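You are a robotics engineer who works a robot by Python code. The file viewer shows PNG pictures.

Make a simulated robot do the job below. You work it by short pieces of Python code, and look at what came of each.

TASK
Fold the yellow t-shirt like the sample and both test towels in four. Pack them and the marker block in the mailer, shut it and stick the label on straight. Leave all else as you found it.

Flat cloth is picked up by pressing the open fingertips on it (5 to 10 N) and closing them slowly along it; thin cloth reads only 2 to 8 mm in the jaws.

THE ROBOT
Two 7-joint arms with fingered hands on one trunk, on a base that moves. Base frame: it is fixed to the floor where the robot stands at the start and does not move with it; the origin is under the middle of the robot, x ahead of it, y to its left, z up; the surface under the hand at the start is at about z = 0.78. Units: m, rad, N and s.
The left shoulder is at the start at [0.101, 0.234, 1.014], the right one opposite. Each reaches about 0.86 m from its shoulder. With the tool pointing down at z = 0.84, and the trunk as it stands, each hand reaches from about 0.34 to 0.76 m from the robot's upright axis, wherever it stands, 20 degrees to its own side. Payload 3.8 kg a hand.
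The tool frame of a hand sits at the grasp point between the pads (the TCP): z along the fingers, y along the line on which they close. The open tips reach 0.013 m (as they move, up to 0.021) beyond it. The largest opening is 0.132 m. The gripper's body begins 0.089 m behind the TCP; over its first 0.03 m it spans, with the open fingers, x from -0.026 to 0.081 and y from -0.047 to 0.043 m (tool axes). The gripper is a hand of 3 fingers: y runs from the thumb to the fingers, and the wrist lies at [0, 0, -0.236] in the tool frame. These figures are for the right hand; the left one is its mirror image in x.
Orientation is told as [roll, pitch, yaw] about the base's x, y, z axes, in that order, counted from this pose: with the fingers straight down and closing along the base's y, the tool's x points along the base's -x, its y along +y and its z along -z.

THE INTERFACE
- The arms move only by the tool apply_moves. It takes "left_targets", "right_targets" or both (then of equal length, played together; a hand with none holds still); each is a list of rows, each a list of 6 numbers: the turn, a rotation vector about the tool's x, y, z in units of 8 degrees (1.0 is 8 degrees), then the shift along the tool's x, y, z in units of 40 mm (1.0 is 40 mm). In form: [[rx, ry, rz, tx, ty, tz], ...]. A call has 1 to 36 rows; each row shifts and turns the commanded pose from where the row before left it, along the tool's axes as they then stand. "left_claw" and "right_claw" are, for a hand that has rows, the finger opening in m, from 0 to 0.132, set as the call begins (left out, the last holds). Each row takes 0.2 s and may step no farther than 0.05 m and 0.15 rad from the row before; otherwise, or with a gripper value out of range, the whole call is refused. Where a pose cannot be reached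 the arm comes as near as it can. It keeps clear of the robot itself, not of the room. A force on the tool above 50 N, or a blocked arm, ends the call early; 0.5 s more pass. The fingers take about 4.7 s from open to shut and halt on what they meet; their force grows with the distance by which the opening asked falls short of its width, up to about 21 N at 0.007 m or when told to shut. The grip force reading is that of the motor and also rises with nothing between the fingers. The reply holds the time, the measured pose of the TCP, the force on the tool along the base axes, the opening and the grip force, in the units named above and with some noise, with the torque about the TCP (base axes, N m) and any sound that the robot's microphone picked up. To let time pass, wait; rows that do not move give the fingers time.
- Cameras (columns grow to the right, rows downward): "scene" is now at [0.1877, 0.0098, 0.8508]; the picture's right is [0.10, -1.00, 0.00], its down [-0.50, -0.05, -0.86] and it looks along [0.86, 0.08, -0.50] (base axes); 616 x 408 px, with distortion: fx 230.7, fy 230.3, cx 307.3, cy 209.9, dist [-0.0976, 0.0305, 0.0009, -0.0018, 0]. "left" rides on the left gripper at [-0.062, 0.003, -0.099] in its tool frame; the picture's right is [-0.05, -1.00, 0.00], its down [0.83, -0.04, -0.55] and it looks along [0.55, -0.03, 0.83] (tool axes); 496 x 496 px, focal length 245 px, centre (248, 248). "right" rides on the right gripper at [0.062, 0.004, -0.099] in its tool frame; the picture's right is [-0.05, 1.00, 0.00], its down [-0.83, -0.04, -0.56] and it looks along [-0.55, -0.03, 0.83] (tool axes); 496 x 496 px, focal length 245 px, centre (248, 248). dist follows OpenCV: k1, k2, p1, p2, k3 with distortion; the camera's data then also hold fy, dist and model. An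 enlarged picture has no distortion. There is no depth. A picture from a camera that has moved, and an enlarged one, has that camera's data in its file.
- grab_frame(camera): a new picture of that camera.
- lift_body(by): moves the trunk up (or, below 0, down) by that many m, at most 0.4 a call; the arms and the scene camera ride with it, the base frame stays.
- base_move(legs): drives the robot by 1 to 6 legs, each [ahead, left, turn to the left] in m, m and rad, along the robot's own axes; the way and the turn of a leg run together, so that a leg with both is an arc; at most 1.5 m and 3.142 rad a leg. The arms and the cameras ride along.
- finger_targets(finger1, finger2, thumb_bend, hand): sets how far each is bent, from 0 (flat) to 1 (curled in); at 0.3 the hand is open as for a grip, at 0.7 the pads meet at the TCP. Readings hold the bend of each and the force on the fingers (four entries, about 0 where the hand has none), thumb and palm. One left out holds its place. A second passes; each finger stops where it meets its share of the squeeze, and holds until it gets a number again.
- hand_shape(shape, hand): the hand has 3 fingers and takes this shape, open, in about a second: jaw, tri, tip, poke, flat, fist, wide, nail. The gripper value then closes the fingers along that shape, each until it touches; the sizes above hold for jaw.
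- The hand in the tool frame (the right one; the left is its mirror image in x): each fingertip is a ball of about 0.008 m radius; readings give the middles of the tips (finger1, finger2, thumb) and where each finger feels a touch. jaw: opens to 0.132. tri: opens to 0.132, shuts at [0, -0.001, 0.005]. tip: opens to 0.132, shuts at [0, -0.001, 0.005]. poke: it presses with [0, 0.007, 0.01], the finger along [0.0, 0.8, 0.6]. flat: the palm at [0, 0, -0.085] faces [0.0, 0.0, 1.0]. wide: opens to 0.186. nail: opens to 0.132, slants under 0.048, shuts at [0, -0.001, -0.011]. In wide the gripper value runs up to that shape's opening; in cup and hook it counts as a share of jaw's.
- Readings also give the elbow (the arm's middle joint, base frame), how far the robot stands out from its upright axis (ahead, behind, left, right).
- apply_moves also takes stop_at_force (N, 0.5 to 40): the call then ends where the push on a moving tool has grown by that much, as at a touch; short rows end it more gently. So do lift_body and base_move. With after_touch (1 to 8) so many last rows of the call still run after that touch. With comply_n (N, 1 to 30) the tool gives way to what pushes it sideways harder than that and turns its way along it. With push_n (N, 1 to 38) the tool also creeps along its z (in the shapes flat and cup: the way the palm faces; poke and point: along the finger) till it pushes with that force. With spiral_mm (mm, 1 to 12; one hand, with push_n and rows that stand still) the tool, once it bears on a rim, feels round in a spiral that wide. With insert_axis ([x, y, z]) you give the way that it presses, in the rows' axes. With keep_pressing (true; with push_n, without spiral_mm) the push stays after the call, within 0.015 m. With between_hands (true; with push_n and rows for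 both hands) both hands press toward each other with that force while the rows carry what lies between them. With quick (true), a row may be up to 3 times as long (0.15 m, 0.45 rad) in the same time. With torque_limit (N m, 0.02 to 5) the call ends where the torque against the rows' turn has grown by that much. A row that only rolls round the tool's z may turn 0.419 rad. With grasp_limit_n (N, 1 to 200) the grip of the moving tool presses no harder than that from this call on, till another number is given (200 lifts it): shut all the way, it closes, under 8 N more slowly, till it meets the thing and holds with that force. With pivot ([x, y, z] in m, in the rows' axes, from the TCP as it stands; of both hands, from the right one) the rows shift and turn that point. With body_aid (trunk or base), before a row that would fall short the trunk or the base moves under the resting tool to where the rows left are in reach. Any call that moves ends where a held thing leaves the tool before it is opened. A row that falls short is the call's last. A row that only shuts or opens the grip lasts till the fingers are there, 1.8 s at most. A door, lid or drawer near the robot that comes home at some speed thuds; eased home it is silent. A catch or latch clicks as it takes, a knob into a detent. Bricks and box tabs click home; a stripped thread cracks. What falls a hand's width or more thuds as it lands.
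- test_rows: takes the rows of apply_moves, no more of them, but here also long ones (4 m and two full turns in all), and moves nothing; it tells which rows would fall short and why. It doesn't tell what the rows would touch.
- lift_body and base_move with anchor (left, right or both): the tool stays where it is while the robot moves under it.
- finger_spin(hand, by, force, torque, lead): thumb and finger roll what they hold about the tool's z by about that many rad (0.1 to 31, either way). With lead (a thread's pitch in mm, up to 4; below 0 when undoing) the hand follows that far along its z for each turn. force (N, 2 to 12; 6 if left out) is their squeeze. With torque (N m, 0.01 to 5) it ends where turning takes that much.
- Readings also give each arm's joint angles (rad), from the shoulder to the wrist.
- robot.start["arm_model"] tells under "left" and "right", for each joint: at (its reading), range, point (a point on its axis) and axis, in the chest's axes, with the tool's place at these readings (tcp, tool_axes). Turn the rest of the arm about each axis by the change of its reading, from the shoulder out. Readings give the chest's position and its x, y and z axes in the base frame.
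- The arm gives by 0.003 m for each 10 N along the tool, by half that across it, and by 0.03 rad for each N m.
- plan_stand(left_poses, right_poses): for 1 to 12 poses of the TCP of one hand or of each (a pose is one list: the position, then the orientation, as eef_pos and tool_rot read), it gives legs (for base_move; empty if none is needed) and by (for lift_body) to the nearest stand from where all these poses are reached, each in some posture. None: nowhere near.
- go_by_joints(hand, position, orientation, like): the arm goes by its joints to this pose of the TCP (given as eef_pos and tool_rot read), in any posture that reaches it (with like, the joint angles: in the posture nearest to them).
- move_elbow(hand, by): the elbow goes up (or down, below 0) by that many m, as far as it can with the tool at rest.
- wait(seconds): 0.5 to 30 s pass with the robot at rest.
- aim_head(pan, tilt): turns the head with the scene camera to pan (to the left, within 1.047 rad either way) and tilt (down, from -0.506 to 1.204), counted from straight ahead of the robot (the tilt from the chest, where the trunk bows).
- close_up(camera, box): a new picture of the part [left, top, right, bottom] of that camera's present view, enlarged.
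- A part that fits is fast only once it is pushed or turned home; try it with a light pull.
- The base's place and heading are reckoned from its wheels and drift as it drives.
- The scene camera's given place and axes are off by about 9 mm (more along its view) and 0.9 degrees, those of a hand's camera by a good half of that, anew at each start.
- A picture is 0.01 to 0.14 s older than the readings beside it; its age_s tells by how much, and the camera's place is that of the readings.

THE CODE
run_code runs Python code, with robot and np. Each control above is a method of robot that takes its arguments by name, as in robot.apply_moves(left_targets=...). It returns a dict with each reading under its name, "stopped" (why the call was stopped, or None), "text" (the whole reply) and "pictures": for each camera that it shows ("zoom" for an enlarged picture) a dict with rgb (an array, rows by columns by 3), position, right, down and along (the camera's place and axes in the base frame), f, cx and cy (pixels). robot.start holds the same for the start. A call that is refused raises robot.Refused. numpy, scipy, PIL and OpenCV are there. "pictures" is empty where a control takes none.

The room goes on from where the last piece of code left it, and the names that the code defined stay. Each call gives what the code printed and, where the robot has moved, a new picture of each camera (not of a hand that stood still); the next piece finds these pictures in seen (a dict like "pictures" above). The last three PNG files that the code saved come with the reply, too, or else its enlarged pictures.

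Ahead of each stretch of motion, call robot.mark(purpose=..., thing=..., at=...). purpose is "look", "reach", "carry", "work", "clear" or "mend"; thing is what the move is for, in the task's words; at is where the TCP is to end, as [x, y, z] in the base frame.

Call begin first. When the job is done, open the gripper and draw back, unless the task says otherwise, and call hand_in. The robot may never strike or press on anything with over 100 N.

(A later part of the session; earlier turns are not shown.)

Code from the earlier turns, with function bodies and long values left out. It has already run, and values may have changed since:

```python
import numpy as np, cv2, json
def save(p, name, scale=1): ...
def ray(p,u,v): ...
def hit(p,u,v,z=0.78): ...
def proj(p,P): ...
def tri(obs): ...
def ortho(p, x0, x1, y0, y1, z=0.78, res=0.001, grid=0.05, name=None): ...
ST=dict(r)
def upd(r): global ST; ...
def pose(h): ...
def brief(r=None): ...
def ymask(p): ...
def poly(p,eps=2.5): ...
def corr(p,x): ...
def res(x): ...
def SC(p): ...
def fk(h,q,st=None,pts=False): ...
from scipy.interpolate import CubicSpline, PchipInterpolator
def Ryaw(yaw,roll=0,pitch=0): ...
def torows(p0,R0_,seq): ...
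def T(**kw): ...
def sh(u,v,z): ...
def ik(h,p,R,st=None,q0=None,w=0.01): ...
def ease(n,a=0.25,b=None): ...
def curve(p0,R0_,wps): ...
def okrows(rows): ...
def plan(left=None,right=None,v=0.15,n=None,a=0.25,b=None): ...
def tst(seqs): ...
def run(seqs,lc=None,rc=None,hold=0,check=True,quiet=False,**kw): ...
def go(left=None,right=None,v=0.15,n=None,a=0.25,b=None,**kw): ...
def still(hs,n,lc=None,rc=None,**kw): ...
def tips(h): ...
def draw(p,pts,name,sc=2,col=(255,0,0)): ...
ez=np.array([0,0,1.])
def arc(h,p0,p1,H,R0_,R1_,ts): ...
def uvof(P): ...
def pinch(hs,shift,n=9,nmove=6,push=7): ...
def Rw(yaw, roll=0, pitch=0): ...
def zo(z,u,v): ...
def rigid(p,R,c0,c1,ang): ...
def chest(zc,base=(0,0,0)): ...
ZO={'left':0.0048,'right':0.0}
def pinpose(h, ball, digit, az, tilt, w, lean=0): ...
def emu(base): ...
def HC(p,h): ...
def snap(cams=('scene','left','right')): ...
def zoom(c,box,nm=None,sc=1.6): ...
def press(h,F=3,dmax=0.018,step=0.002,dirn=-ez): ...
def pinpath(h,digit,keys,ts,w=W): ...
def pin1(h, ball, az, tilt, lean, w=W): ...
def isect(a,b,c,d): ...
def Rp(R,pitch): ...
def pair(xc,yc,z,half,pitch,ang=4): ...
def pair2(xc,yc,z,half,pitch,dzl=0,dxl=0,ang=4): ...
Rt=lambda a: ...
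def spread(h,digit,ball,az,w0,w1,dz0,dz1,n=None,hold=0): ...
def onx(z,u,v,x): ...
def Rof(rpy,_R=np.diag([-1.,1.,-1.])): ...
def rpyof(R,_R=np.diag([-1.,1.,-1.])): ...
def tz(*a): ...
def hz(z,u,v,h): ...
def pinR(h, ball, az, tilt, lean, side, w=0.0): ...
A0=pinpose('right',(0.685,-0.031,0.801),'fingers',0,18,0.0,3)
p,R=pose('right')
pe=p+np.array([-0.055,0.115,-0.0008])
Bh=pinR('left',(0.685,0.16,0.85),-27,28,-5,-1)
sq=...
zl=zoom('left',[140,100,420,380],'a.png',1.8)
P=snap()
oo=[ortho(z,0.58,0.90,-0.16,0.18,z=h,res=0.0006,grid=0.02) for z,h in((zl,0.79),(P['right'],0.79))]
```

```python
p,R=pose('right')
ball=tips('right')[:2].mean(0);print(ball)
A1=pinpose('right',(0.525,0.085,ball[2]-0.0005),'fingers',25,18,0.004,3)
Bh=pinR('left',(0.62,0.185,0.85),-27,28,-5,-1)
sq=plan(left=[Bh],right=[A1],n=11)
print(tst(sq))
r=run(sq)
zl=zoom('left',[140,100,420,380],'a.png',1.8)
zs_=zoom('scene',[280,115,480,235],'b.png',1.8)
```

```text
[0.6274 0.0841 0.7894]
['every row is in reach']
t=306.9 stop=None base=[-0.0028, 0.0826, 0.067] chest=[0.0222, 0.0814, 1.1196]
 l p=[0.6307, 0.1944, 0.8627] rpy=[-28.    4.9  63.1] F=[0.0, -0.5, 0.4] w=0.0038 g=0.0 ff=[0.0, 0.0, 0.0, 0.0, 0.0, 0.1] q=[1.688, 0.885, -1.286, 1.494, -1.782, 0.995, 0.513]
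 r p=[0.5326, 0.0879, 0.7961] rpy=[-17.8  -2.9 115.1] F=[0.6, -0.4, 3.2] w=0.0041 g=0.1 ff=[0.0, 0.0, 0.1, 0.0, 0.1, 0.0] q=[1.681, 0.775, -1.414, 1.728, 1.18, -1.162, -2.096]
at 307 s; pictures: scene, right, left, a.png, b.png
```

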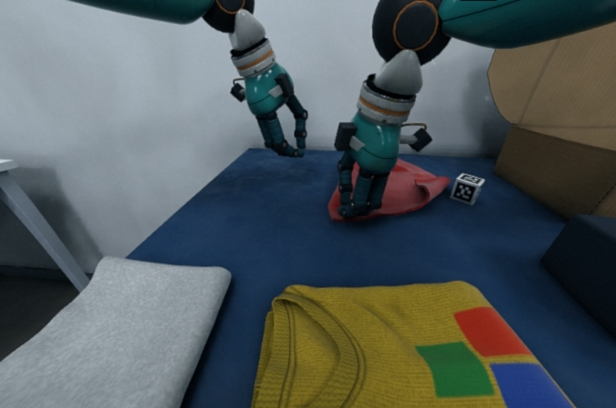

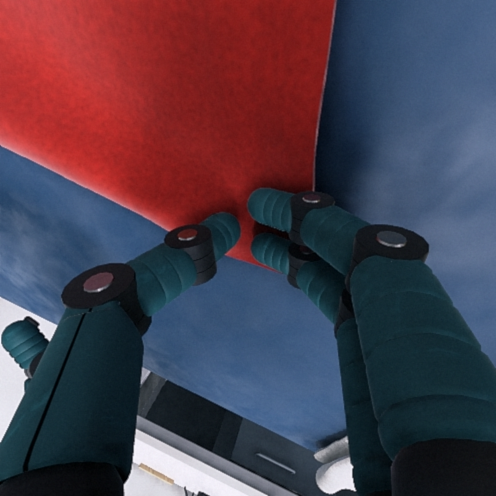

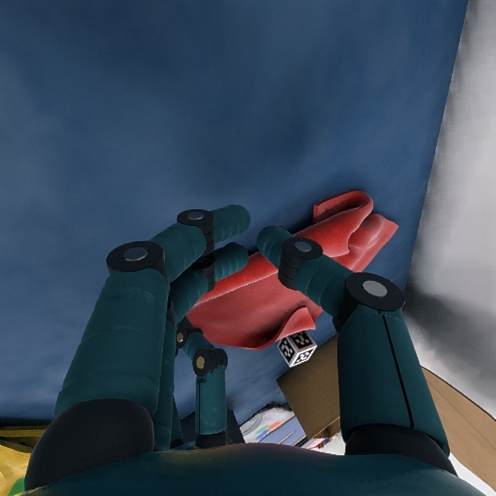

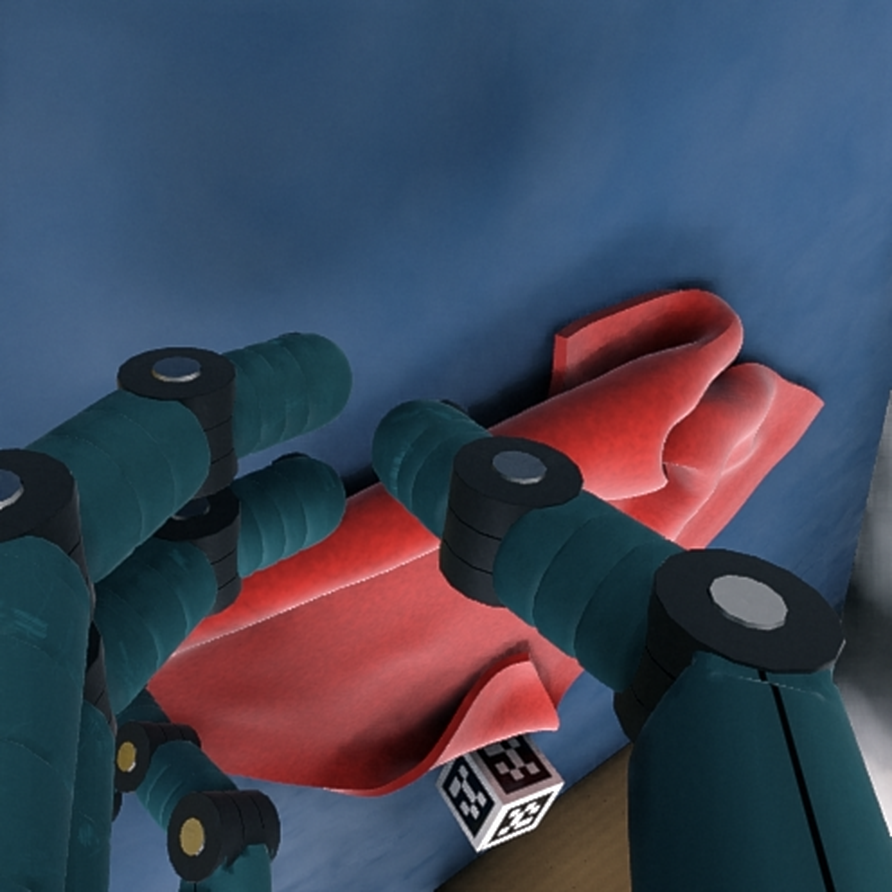

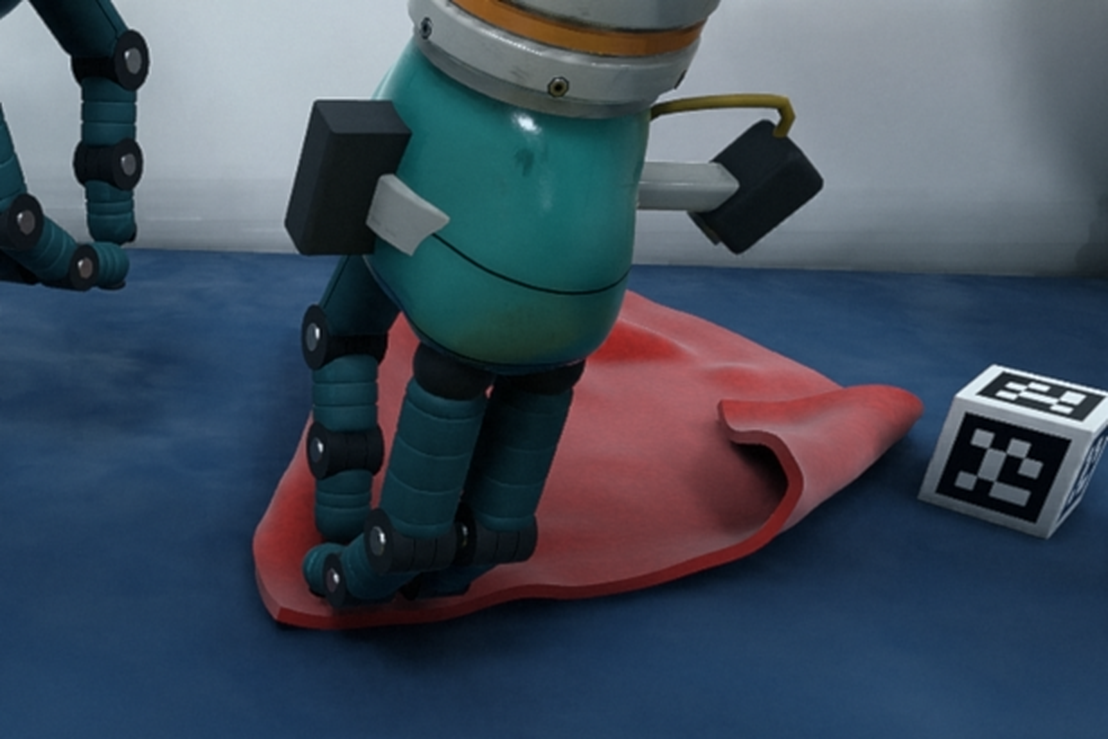

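```python
zb=zoom('left',[280,160,410,290],'b.png',1.8)
oo=[ortho(z,0.48,0.90,-0.16,0.18,z=h,res=0.0006,grid=0.02) for z,h in((zl,0.79),(zs_,0.79))]
save(np.hstack(oo),'a.png',1.0)
for h in (0.783,0.79,0.80,0.81): print(h,hz(zl,558,335,h).round(3),hz(zl,553,392,h).round(3),hz(zl,700,292,h).round(3),hz(zl,822,402,h).round(3))
print(zl['position'])
```

```text
0.783 [0.72  0.105 0.783] [0.714 0.083 0.783] [0.777 0.083 0.783] [ 0.851 -0.034  0.783]
0.79 [0.715 0.113 0.79 ] [0.71  0.091 0.79 ] [0.77  0.092 0.79 ] [ 0.841 -0.02   0.79 ]
0.8 [0.709 0.124 0.8  ] [0.704 0.104 0.8  ] [0.76  0.104 0.8  ] [ 0.826 -0.     0.8  ]
0.81 [0.702 0.135 0.81 ] [0.698 0.116 0.81 ] [0.75  0.117 0.81 ] [0.811 0.02  0.81 ]
[0.6175 0.2804 0.9411]
at 307 s; pictures: b.png, a.png
```

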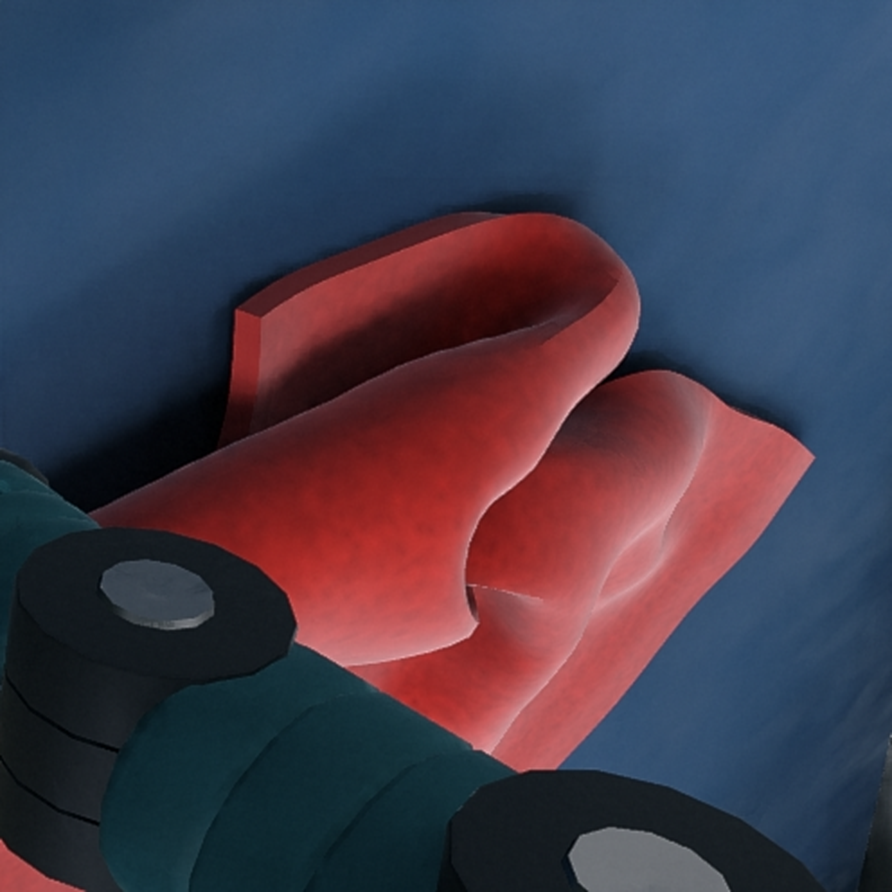

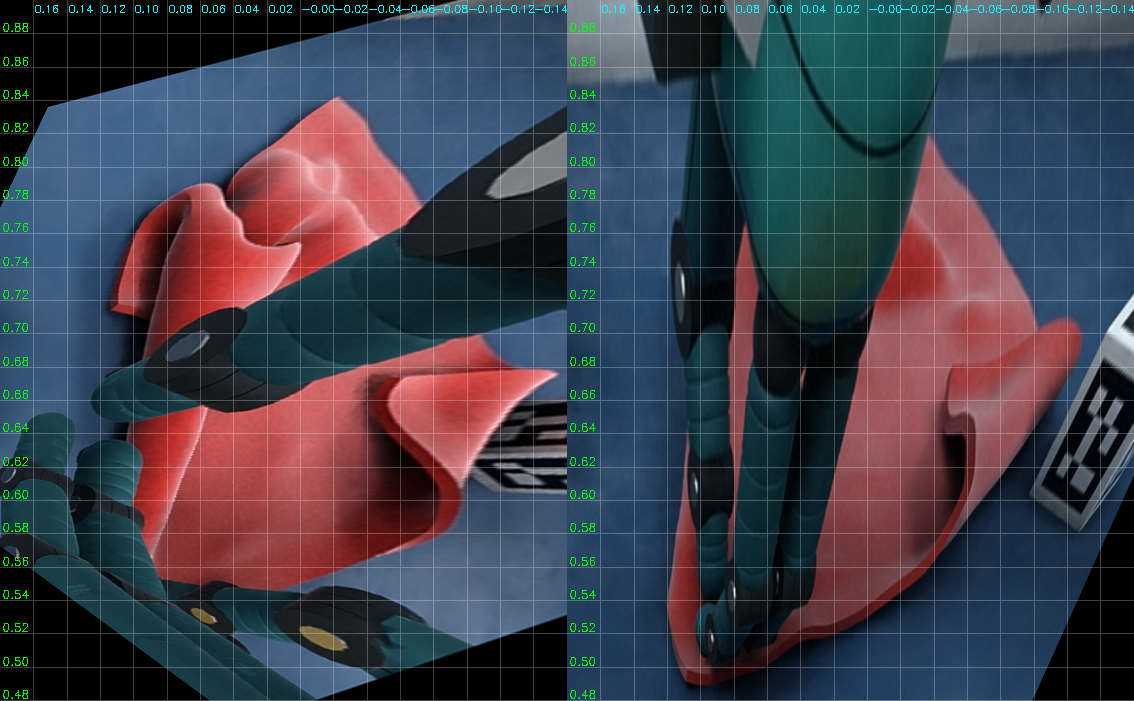

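```python
for az,tl,ln in((-12,28,0),(-20,28,0),(-12,32,-3)):
    B=pinR('left',(0.728,0.113,0.791),az,tl,ln,-1);print(az,tl,ln,T(left=[(B[0]+ez*0.035,B[1]),B]).split('\n')[0])
B0=pinR('left',(0.712,0.122,0.835),-15,28,0,-1)
robot.mark(purpose='reach',thing='red test towel',at=[0.735,0.12,0.805])
r=go(left=[B0],n=8)
zb2=zoom('left',[170,130,370,330],'b.png',1.8)
print(tips('left'))
```

```text
-12 28 0 every row is in reach
-20 28 0 every row is in reach
-12 32 -3 every row is in reach
t=308.9 stop=None base=[-0.0028, 0.0826, 0.067] chest=[0.0221, 0.0813, 1.1196]
 l p=[0.7192, 0.1314, 0.8478] rpy=[-28.    0.1  74.5] F=[-0.2, -0.1, 0.7] w=0.0038 g=0.1 ff=[0.1, 0.1, 0.0, 0.0, 0.0, 0.1] q=[1.805, 0.45, -1.332, 0.873, -1.857, 1.026, 0.545]
 r p=[0.5325, 0.0879, 0.7965] rpy=[-17.8  -2.9 115.1] F=[0.7, -0.1, 3.4] w=0.0043 g=0.1 ff=[0.1, 0.0, 0.1, 0.1, 0.0, 0.0] q=[1.681, 0.777, -1.414, 1.73, 1.182, -1.162, -2.098]
[[0.7158 0.1447 0.8394]
 [0.7109 0.1205 0.8393]
 [0.7303 0.1281 0.8495]]
at 309 s; pictures: scene, left, b.png
```

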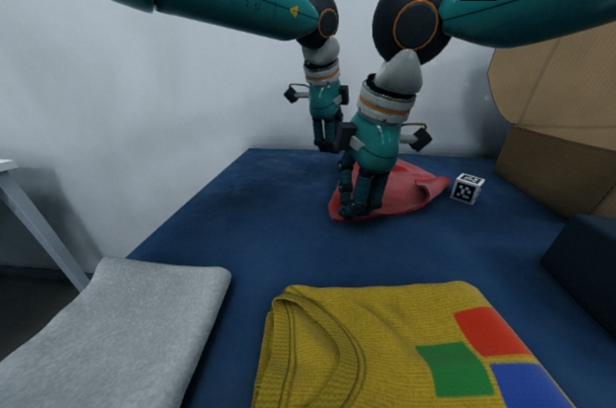

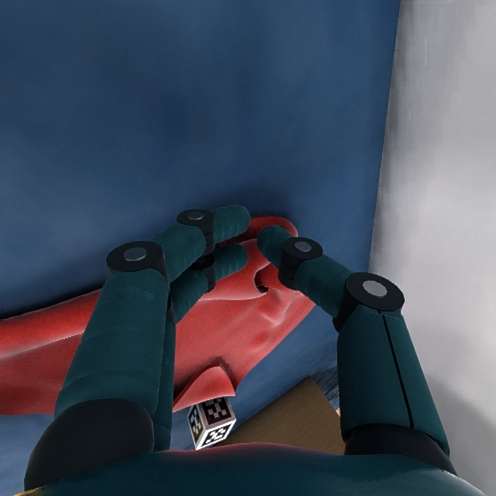

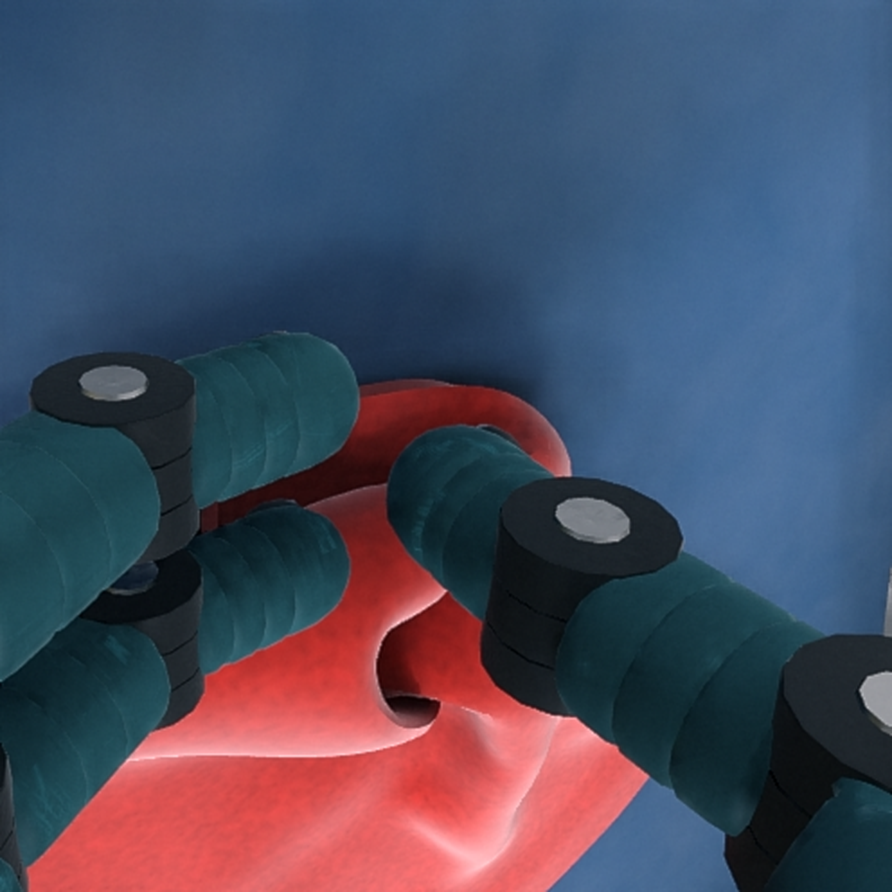

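```python
print(tz((zb,497,213),(zb2,455,385)))
print(tz((zb,470,632),(zb2,432,720)))
print(tz((zb,540,598),(zb2,490,714)))
for h in (0.79,0.80,0.81,0.82):
    print(h,'tip',hz(zb,250,315,h).round(3),'ab',hz(zb,238,430,h).round(3),'ab2',hz(zb2,208,520,h).round(3),'pleat',hz(zb,330,402,h).round(3),hz(zb2,340,495,h).round(3))
```

```text
(array([0.765 , 0.0939, 0.7854]), [2.19588161435263, 1.865301492141414])
(array([0.7365, 0.0398, 0.8092]), [8.802515672420531, 7.75569048243734])
(array([0.7481, 0.0385, 0.8121]), [3.0667553863435804, 2.729846011453255])
0.79 tip [0.716 0.111 0.79 ] ab [0.712 0.091 0.79 ] ab2 [0.714 0.095 0.79 ] pleat [0.728 0.084 0.79 ] [0.737 0.087 0.79 ]
0.8 tip [0.71  0.122 0.8  ] ab [0.705 0.103 0.8  ] ab2 [0.712 0.103 0.8  ] pleat [0.721 0.097 0.8  ] [0.734 0.095 0.8  ]
0.81 tip [0.703 0.133 0.81 ] ab [0.699 0.116 0.81 ] ab2 [0.71  0.111 0.81 ] pleat [0.713 0.11  0.81 ] [0.73  0.104 0.81 ]
0.82 tip [0.697 0.144 0.82 ] ab [0.693 0.128 0.82 ] ab2 [0.708 0.118 0.82 ] pleat [0.706 0.123 0.82 ] [0.727 0.112 0.82 ]
at 309 s; pictures: none, as the robot has not moved
```

```python
B1=pinR('left',(0.730,0.105,0.812),-15,28,0,-1);B2=pinR('left',(0.733,0.098,0.802),-15,28,0,-1)
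r=go(left=[B1,B2],n=6)
r=press('left',F=2.5,dmax=0.018)
print(tips('left'))
zb2=zoom('left',[150,130,350,330],'b.png',1.8)
```

```text
t=310.5 stop=None base=[-0.0028, 0.0826, 0.067] chest=[0.0221, 0.0815, 1.1196]
 l p=[0.7414, 0.1088, 0.8149] rpy=[-28.    0.2  75. ] F=[-0.2, 0.0, 0.7] w=0.0038 g=0.1 ff=[0.0, 0.0, 0.0, 0.0, 0.1, 0.1] q=[1.808, 0.194, -1.293, 0.405, -1.792, 0.944, 0.309]
 r p=[0.5325, 0.088, 0.7965] rpy=[-17.8  -2.9 115.1] F=[0.7, -0.3, 3.5] w=0.0048 g=0.0 ff=[0.0, 0.0, 0.0, 0.0, 0.0, 0.0] q=[1.681, 0.777, -1.414, 1.73, 1.182, -1.162, -2.098]
t=312.6 stop=stopped in row 8 (left hand): the force on the tool changed by as much as was asked; the commanded pose now lies on the row's line, as far along as the tool got base=[-0.0028, 0.0825, 0.067] chest=[0.0219, 0.0813, 1.1196]
 l p=[0.7414, 0.1083, 0.8043] rpy=[-28.    0.2  75. ] F=[0.1, -0.8, 3.1] w=0.0034 g=0.0 ff=[0.1, 0.0, 0.1, 0.1, 0.1, 0.0] q=[1.799, 0.152, -1.286, 0.328, -1.78, 0.922, 0.265]
 r p=[0.5316, 0.0875, 0.7973] rpy=[-17.7  -2.9 115.1] F=[0.3, 0.0, 2.5] w=0.0046 g=0.0 ff=[0.0, 0.0, 0.0, 0.1, 0.1, 0.1] q=[1.682, 0.777, -1.414, 1.731, 1.183, -1.166, -2.096]
[[0.7379 0.1215 0.7959]
 [0.7332 0.0973 0.7958]
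 [0.7525 0.1051 0.806 ]]
at 313 s; pictures: scene, left, b.png
```

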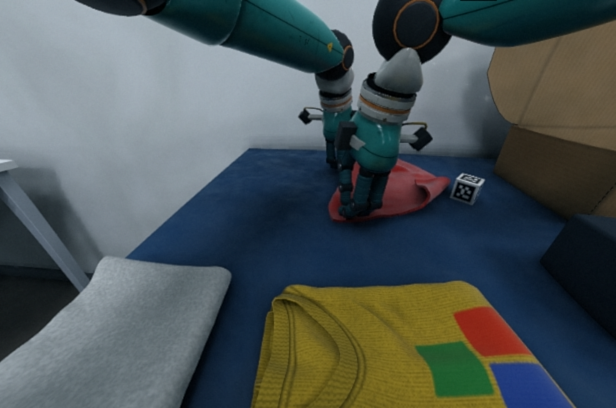

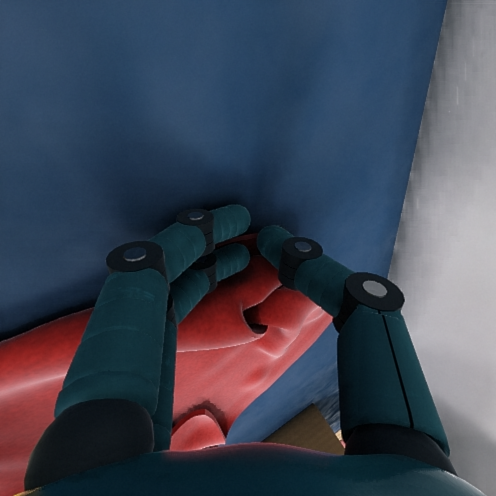

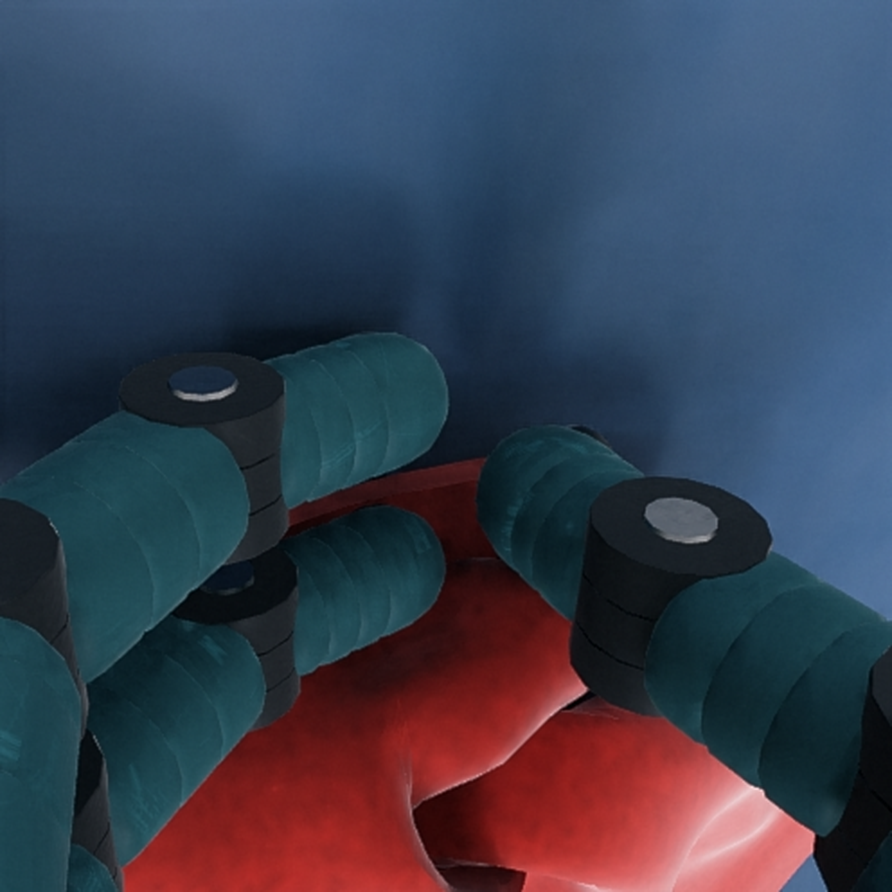

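```python
tl_,tr_=tips('left'),tips('right');print(tr_)
b0=tl_[1]-ez*ZO['left'];a0=tr_[np.argmax(tr_[:2,1])]
KB=np.array([(*b0,-15,28,0),(0.715,0.160,b0[2],-15,28,2),(0.655,0.225,b0[2],-12,26,4),(0.545,0.252,b0[2],-8,24,4)])
KA=np.array([(*a0,25,18,3),(0.500,0.094,a0[2]-0.001,25,18,-8),(0.468,0.083,a0[2]-0.001,25,18,-15),(0.428,0.048,a0[2]-0.001,25,18,-15)])
fb=PchipInterpolator(np.linspace(0,1,4),KB);fa=PchipInterpolator(np.linspace(0,1,4),KA)
ts=ease(20)
sq={'left':[pinR('left',k[:3],k[3],k[4],k[5],-1) for k in fb(ts)],'right':[pinR('right',k[:3],k[3],k[4],k[5],+1) for k in fa(ts)]}
print(np.linalg.norm(fb(ts)[:,:2]-fa(ts)[:,:2],axis=1).round(3))
print(pinR('left',KB[0,:3],*KB[0,3:],-1)[0]-pose('left')[0],pinR('right',KA[0,:3],*KA[0,3:],1)[0]-pose('right')[0])
print(tst(sq))
robot.mark(purpose='work',thing='red test towel',at=list(map(float,sq['left'][-1][0])))
r=run(sq,push_n=3)
zs_=zoom('scene',[200,115,480,300],'b.png',1.8)
```

```text
[[0.5297 0.0733 0.788 ]
 [0.519  0.0957 0.7904]
 [0.5424 0.0928 0.7971]]
[0.215 0.216 0.217 0.218 0.22  0.222 0.224 0.227 0.229 0.231 0.233 0.234
 0.235 0.235 0.234 0.234 0.235 0.235 0.235 0.235]
[-0.0003 -0.0007 -0.0004] [-0.0017 -0.0003 -0.0005]
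['every row is in reach']
t=317.1 stop=None base=[-0.0028, 0.0826, 0.067] chest=[0.0208, 0.0811, 1.1198]
 l p=[0.5666, 0.2578, 0.8] rpy=[-25.4  -3.6  82.1] F=[6.4, -0.6, 25.7] w=0.0039 g=0.1 ff=[4.6, 0.0, 0.1, 0.0, 0.0, 0.1] q=[1.609, 0.972, -1.407, 1.792, -2.155, 1.157, 1.115]
 r p=[0.4405, 0.0444, 0.7985] rpy=[-18.6  14.7 115. ] F=[2.2, 1.6, 11.5] w=0.0045 g=0.1 ff=[0.0, 0.0, 0.0, 0.1, 0.0, 0.1] q=[1.742, 0.742, -1.56, 2.105, 0.976, -1.524, -1.724]
at 317 s; pictures: scene, right, left, b.png
```

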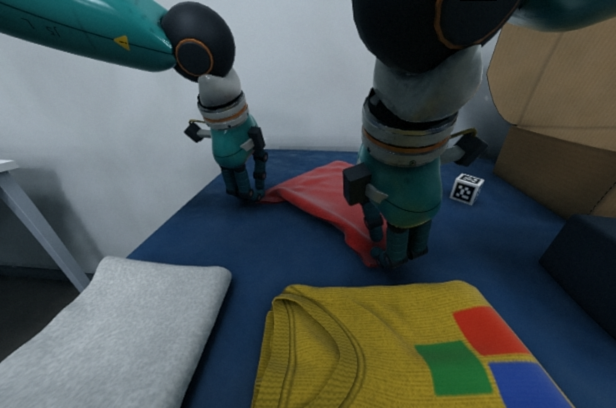

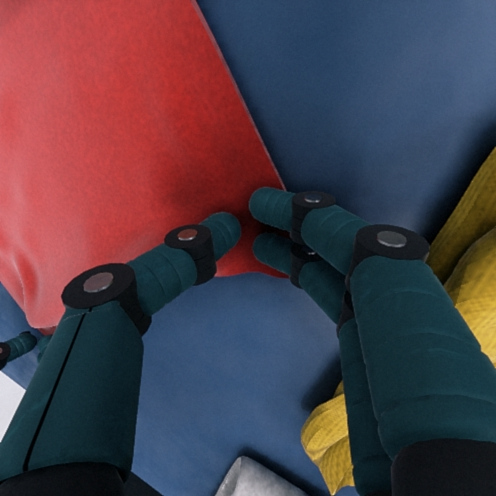

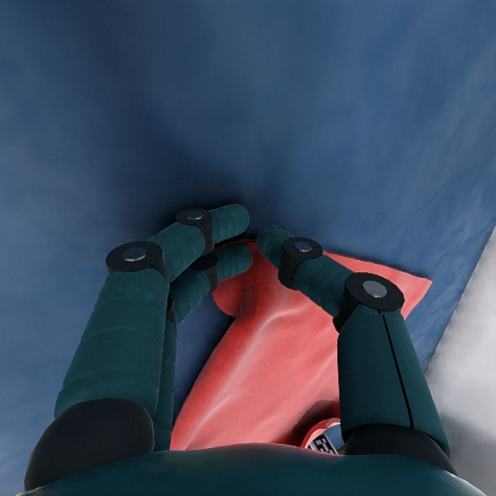

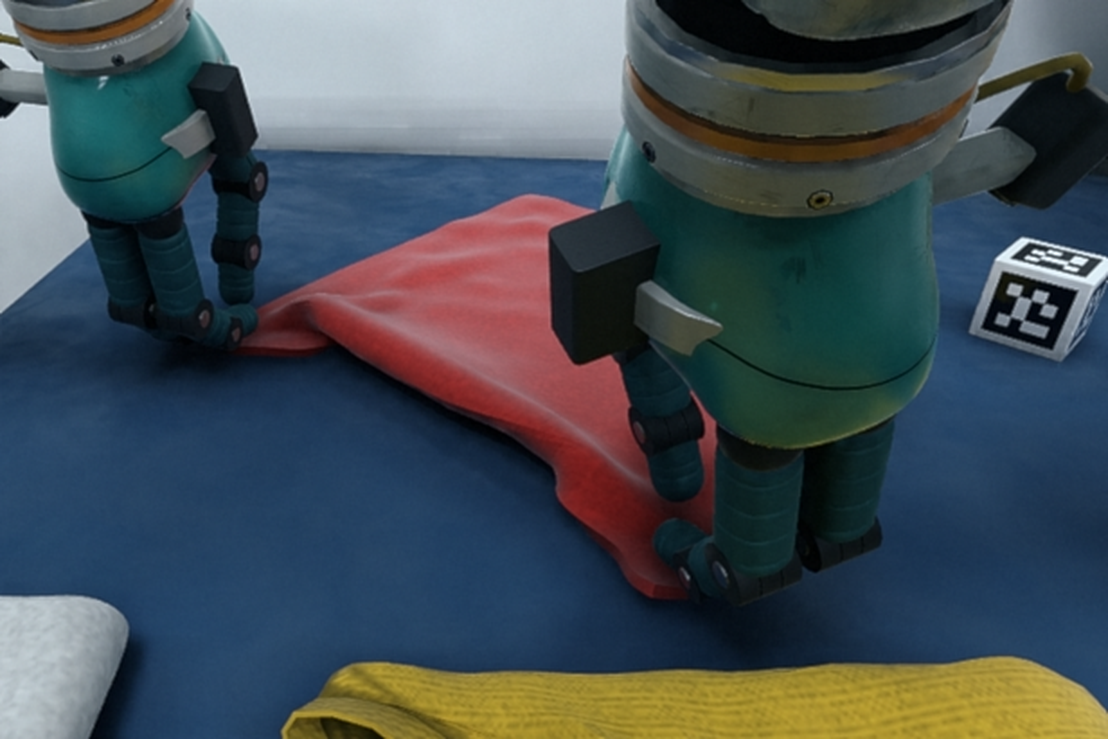

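```python
pl,Rl=pose('left');pr,Rr=pose('right')
print(r['text'][:600])
r=run({'left':[(pl+ez*z,Rl) for z in (0.003,0.0055,0.0055)],'right':[(pr+ez*z,Rr) for z in (0.001,0.002,0.002)]},check=False)
print(tips('left'),tips('right'))
P=snap()
oo=[ortho(P[c],0.38,0.82,-0.12,0.32,z=0.786,res=0.001,grid=0.05) for c in('left','right','scene')]
save(np.hstack(oo),'a.png',1.0)
zb=zoom('left',[160,200,320,360],'b.png',1.6)
```

```text
clock: 317.1
left_eef_pos: [0.5666, 0.2578, 0.8]
left_tool_rot: [-0.443, -0.063, 1.433]
left_force: [6.4, -0.6, 25.7]
left_ft_torque: [-0.22, 0.03, 0.05]
left_width: 0.0039
left_gripper_force: 0.1
left_shape: jaw
left_bend: [0.69, 0.71, 0.69]
left_finger forces: [4.6, 0.0, 0.1, 0.0, 0.0, 0.1]
left_fingertips: [[-0.0119, 0.01, 0.0042], [0.0121, 0.0056, 0.0035], [0.0002, -0.011, 0.0039]]
left_touch: [[-0.0073, 0.009, 0.0139], -, -]
left_joint angles: [1.609, 0.972, -1.407, 1.792, -2.155, 1.157, 1.115]
left_elbow: [0.314, 0.505, 1.0881]
right_eef_pos: [0.4405, 0.0444, 0.7985]
right_tool_rot: [-0.
t=318.5 stop=None base=[-0.0028, 0.0826, 0.067] chest=[0.0209, 0.0812, 1.1197]
 l p=[0.5657, 0.258, 0.8041] rpy=[-25.1  -3.6  82.1] F=[5.1, -0.7, 22.6] w=0.0055 g=0.1 ff=[1.3, 0.1, 0.0, 0.0, 0.1, 0.1] q=[1.616, 0.977, -1.403, 1.798, -2.142, 1.166, 1.11]
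 r p=[0.4401, 0.044, 0.8001] rpy=[-18.5  14.7 115. ] F=[1.7, 1.5, 10.0] w=0.0041 g=0.0 ff=[0.0, 0.0, 0.1, 0.0, 0.0, 0.0] q=[1.745, 0.745, -1.557, 2.108, 0.981, -1.527, -1.724]
[[0.5569 0.272  0.792 ]
 [0.5563 0.2483 0.7939]
 [0.5772 0.2561 0.8052]] [[0.4394 0.0287 0.7961]
 [0.4274 0.0485 0.7876]
 [0.4509 0.0492 0.8   ]]
at 318 s; pictures: scene, left, a.png, b.png
```

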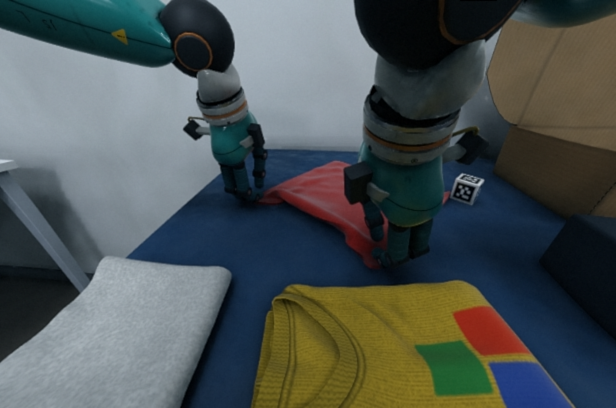

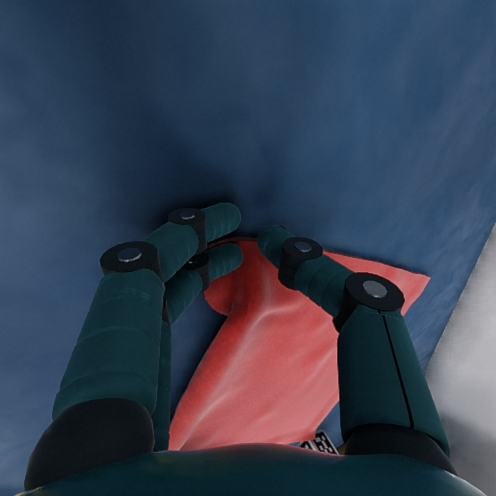

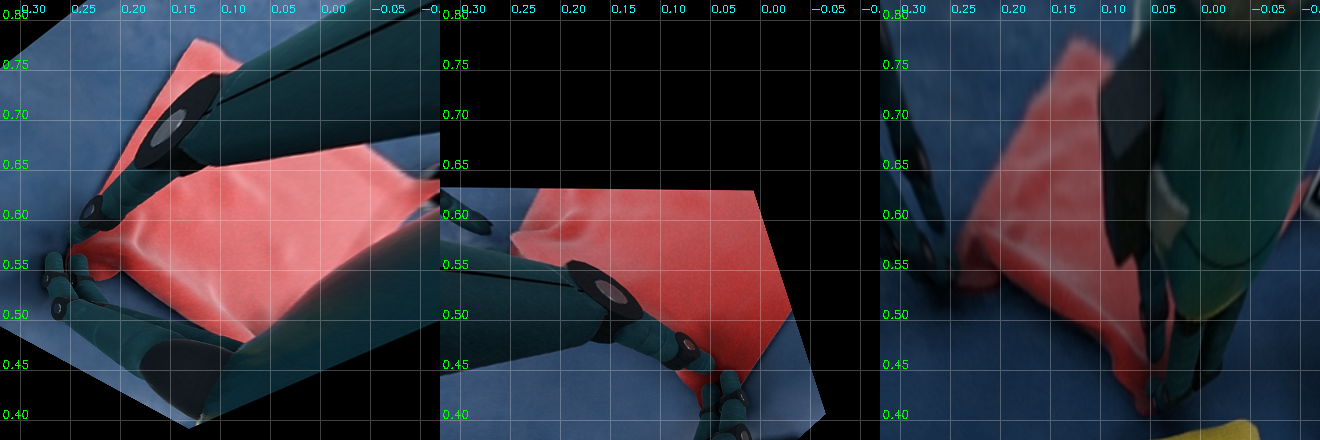

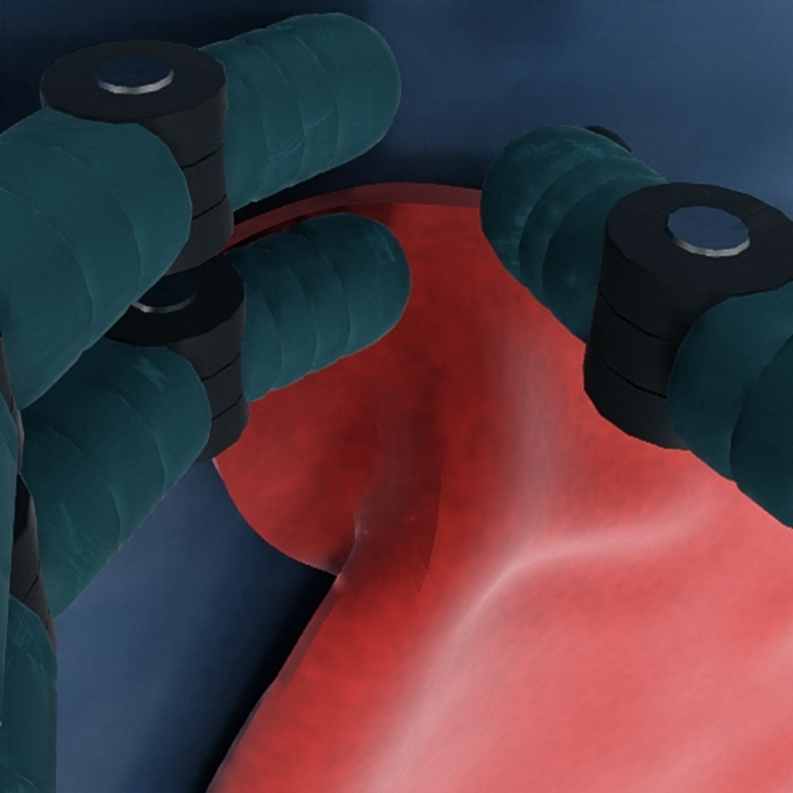

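```python
pl,Rl=pose('left');pr,Rr=pose('right')
BL=pinR('left',(0.553,0.248,0.7925),-12,14,6,-1,w=0.004);AR=pinR('right',(0.426,0.0485,0.7925),25,10,-12,+1,w=0.004)
print(BL[0]-pl,AR[0]-pr)
robot.mark(purpose='mend',thing='red test towel',at=list(map(float,BL[0])))
r=go(left=[BL],right=[AR],n=5,hold=2)
print(tips('left'),tips('right'))
```

```text
[-0.0018 -0.0009  0.0015] [-0.0014 -0.001   0.0013]
t=320.4 stop=None base=[-0.0028, 0.0826, 0.067] chest=[0.0212, 0.0811, 1.1197]
 l p=[0.5631, 0.2576, 0.8036] rpy=[-13.8  -6.   78.1] F=[4.2, -0.3, 20.1] w=0.0038 g=0.1 ff=[0.0, 0.0, 0.0, 0.0, 0.1, 0.0] q=[1.679, 0.899, -1.407, 1.63, -1.906, 1.274, 0.881]
 r p=[0.4382, 0.041, 0.7996] rpy=[ -9.6  12.4 115. ] F=[-0.1, -0.6, 4.7] w=0.0043 g=0.1 ff=[0.1, 0.1, 0.0, 0.0, 0.0, 0.0] q=[1.749, 0.745, -1.508, 2.005, 1.175, -1.51, -1.834]
[[0.5563 0.2719 0.7959]
 [0.5508 0.249  0.7942]
 [0.5744 0.2551 0.8024]] [[0.4363 0.0256 0.7962]
 [0.4221 0.0446 0.7891]
 [0.4491 0.0458 0.7977]]
at 320 s; pictures: scene, right, left
```

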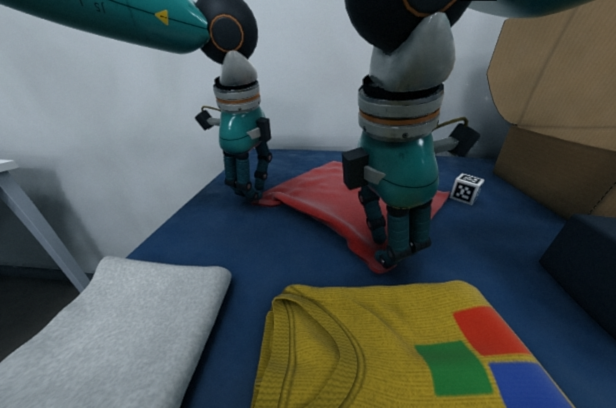

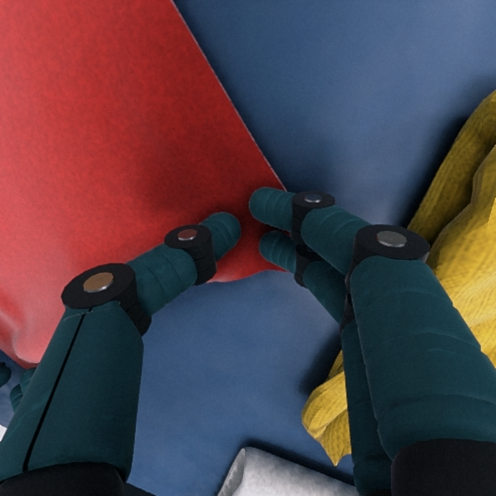

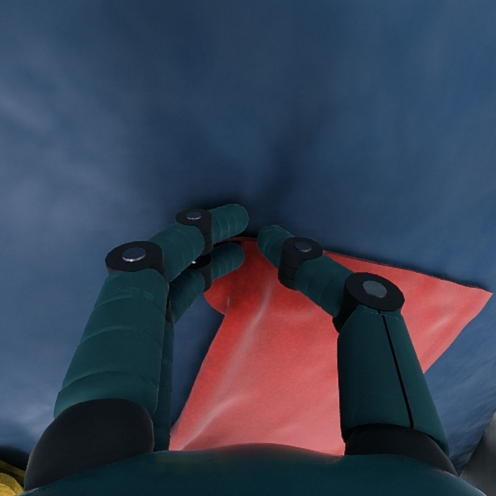

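```python
pl,Rl=pose('left');pr,Rr=pose('right')
r=run({'left':[(pl+ez*z,Rl) for z in (0.002,0.004,0.005,0.005,0.005)]},check=False)
print(tips('left'),ST['left_touch'])
```

```text
t=321.9 stop=None base=[-0.0028, 0.0826, 0.067] chest=[0.0216, 0.0814, 1.1196]
 l p=[0.5621, 0.2575, 0.8049] rpy=[-13.5  -6.1  78.1] F=[2.2, -1.0, 14.2] w=0.0036 g=0.1 ff=[0.1, 0.1, 0.0, 0.1, 0.1, 0.0] q=[1.682, 0.901, -1.405, 1.632, -1.901, 1.279, 0.881]
 r p=[0.4379, 0.0413, 0.7985] rpy=[ -9.5  12.4 115. ] F=[-0.6, -0.6, 1.4] w=0.0039 g=0.1 ff=[0.1, 0.1, 0.0, 0.0, 0.0, 0.1] q=[1.747, 0.745, -1.51, 2.005, 1.173, -1.508, -1.834]
[[0.5552 0.2718 0.7973]
 [0.5491 0.2494 0.7933]
 [0.5734 0.255  0.8037]] [[-0.007, 0.0137, 0.0156], None, None]
at 322 s; pictures: scene
```

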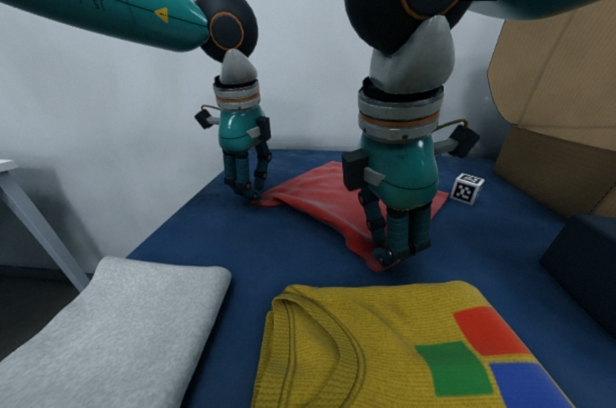

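```python
pl,Rl=pose('left')
r=run({'left':[(pl+ez*z,Rl) for z in (0.003,0.006,0.008,0.008,0.008)]},check=False)
print(tips('left'),ST['left_touch'])
zb=zoom('left',[160,200,320,360],'b.png',1.6)
```

```text
t=323.4 stop=None base=[-0.0029, 0.0826, 0.067] chest=[0.022, 0.0817, 1.1195]
 l p=[0.5596, 0.2601, 0.8062] rpy=[-12.9  -6.3  78. ] F=[-0.9, 0.0, 3.0] w=0.0043 g=0.0 ff=[0.0, 0.1, 0.0, 0.0, 0.0, 0.0] q=[1.686, 0.906, -1.405, 1.641, -1.894, 1.292, 0.88]
 r p=[0.4388, 0.0416, 0.7983] rpy=[ -9.6  12.3 114.9] F=[-0.9, -0.4, 1.5] w=0.0043 g=0.0 ff=[0.1, 0.1, 0.0, 0.0, 0.0, 0.1] q=[1.747, 0.745, -1.51, 2.004, 1.171, -1.508, -1.833]
[[0.5527 0.2745 0.7987]
 [0.5444 0.2527 0.7938]
 [0.5709 0.2576 0.8048]] [[-0.007, 0.0137, 0.0156], None, None]
at 323 s; pictures: scene, b.png
```

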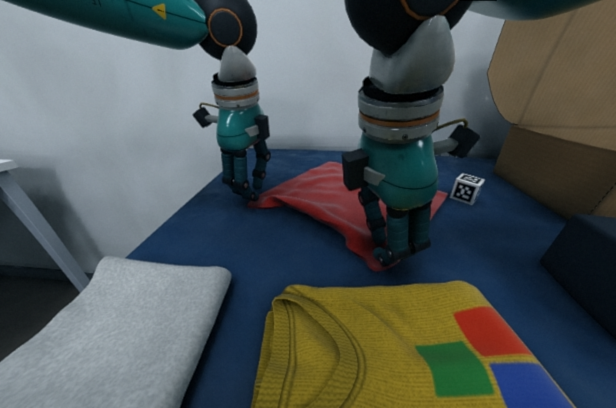

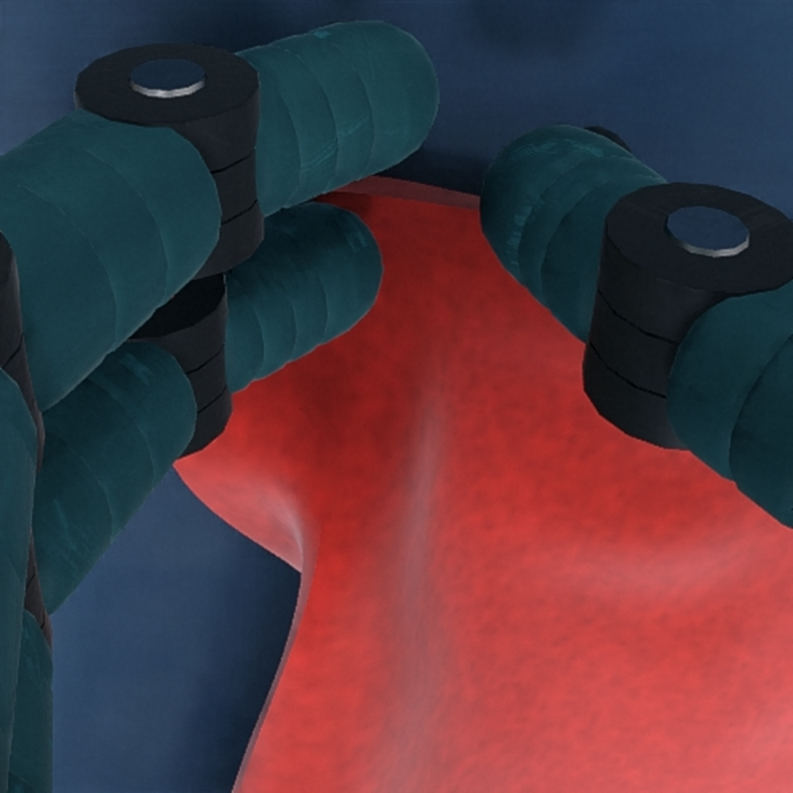

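```python
pl,Rl=pose('left');pr,Rr=pose('right')
b0=np.array([0.5444,0.2527]);a0=tips('right')[1][:2];print(a0)
KB=np.array([b0,(0.487,0.264),(0.425,0.263)]);KA=np.array([a0,(0.431,0.029),(0.437,0.020)])
fb=PchipInterpolator([0,.5,1],KB);fa=PchipInterpolator([0,.5,1],KA)
ts=ease(13)
print(np.linalg.norm(fb(ts)-fa(ts),axis=1).round(3))
sq={'left':[(pl+np.r_[k-b0,-0.0015*t],Rl) for k,t in zip(fb(ts),ts)],'right':[(pr+np.r_[k-a0,-0.0005*min(1,4*t)],Rr) for k,t in zip(fa(ts),ts)]}
robot.mark(purpose='work',thing='red test towel',at=list(map(float,sq['left'][-1][0])))
r=run(sq)
zs_=zoom('scene',[180,115,480,315],'b.png',1.8)
```

```text
[0.4266 0.0478]
[0.237 0.238 0.239 0.24  0.241 0.242 0.241 0.241 0.241 0.242 0.243 0.243
 0.243]
t=326.5 stop=None base=[-0.0028, 0.0826, 0.067] chest=[0.0221, 0.0818, 1.1193]
 l p=[0.4402, 0.2698, 0.8032] rpy=[-13.1  -6.4  78. ] F=[0.1, -0.3, 1.9] w=0.0035 g=0.0 ff=[0.0, 0.1, 0.0, 0.0, 0.0, 0.0] q=[1.621, 1.087, -1.431, 2.14, -2.018, 1.356, 1.201]
 r p=[0.4491, 0.0141, 0.7977] rpy=[ -9.5  12.2 115. ] F=[-1.1, 0.8, 4.7] w=0.0041 g=0.0 ff=[0.0, 0.0, 0.0, 0.0, 0.0, 0.0] q=[1.731, 0.833, -1.511, 2.032, 1.164, -1.478, -1.887]
at 326 s; pictures: scene, right, left, b.png
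```

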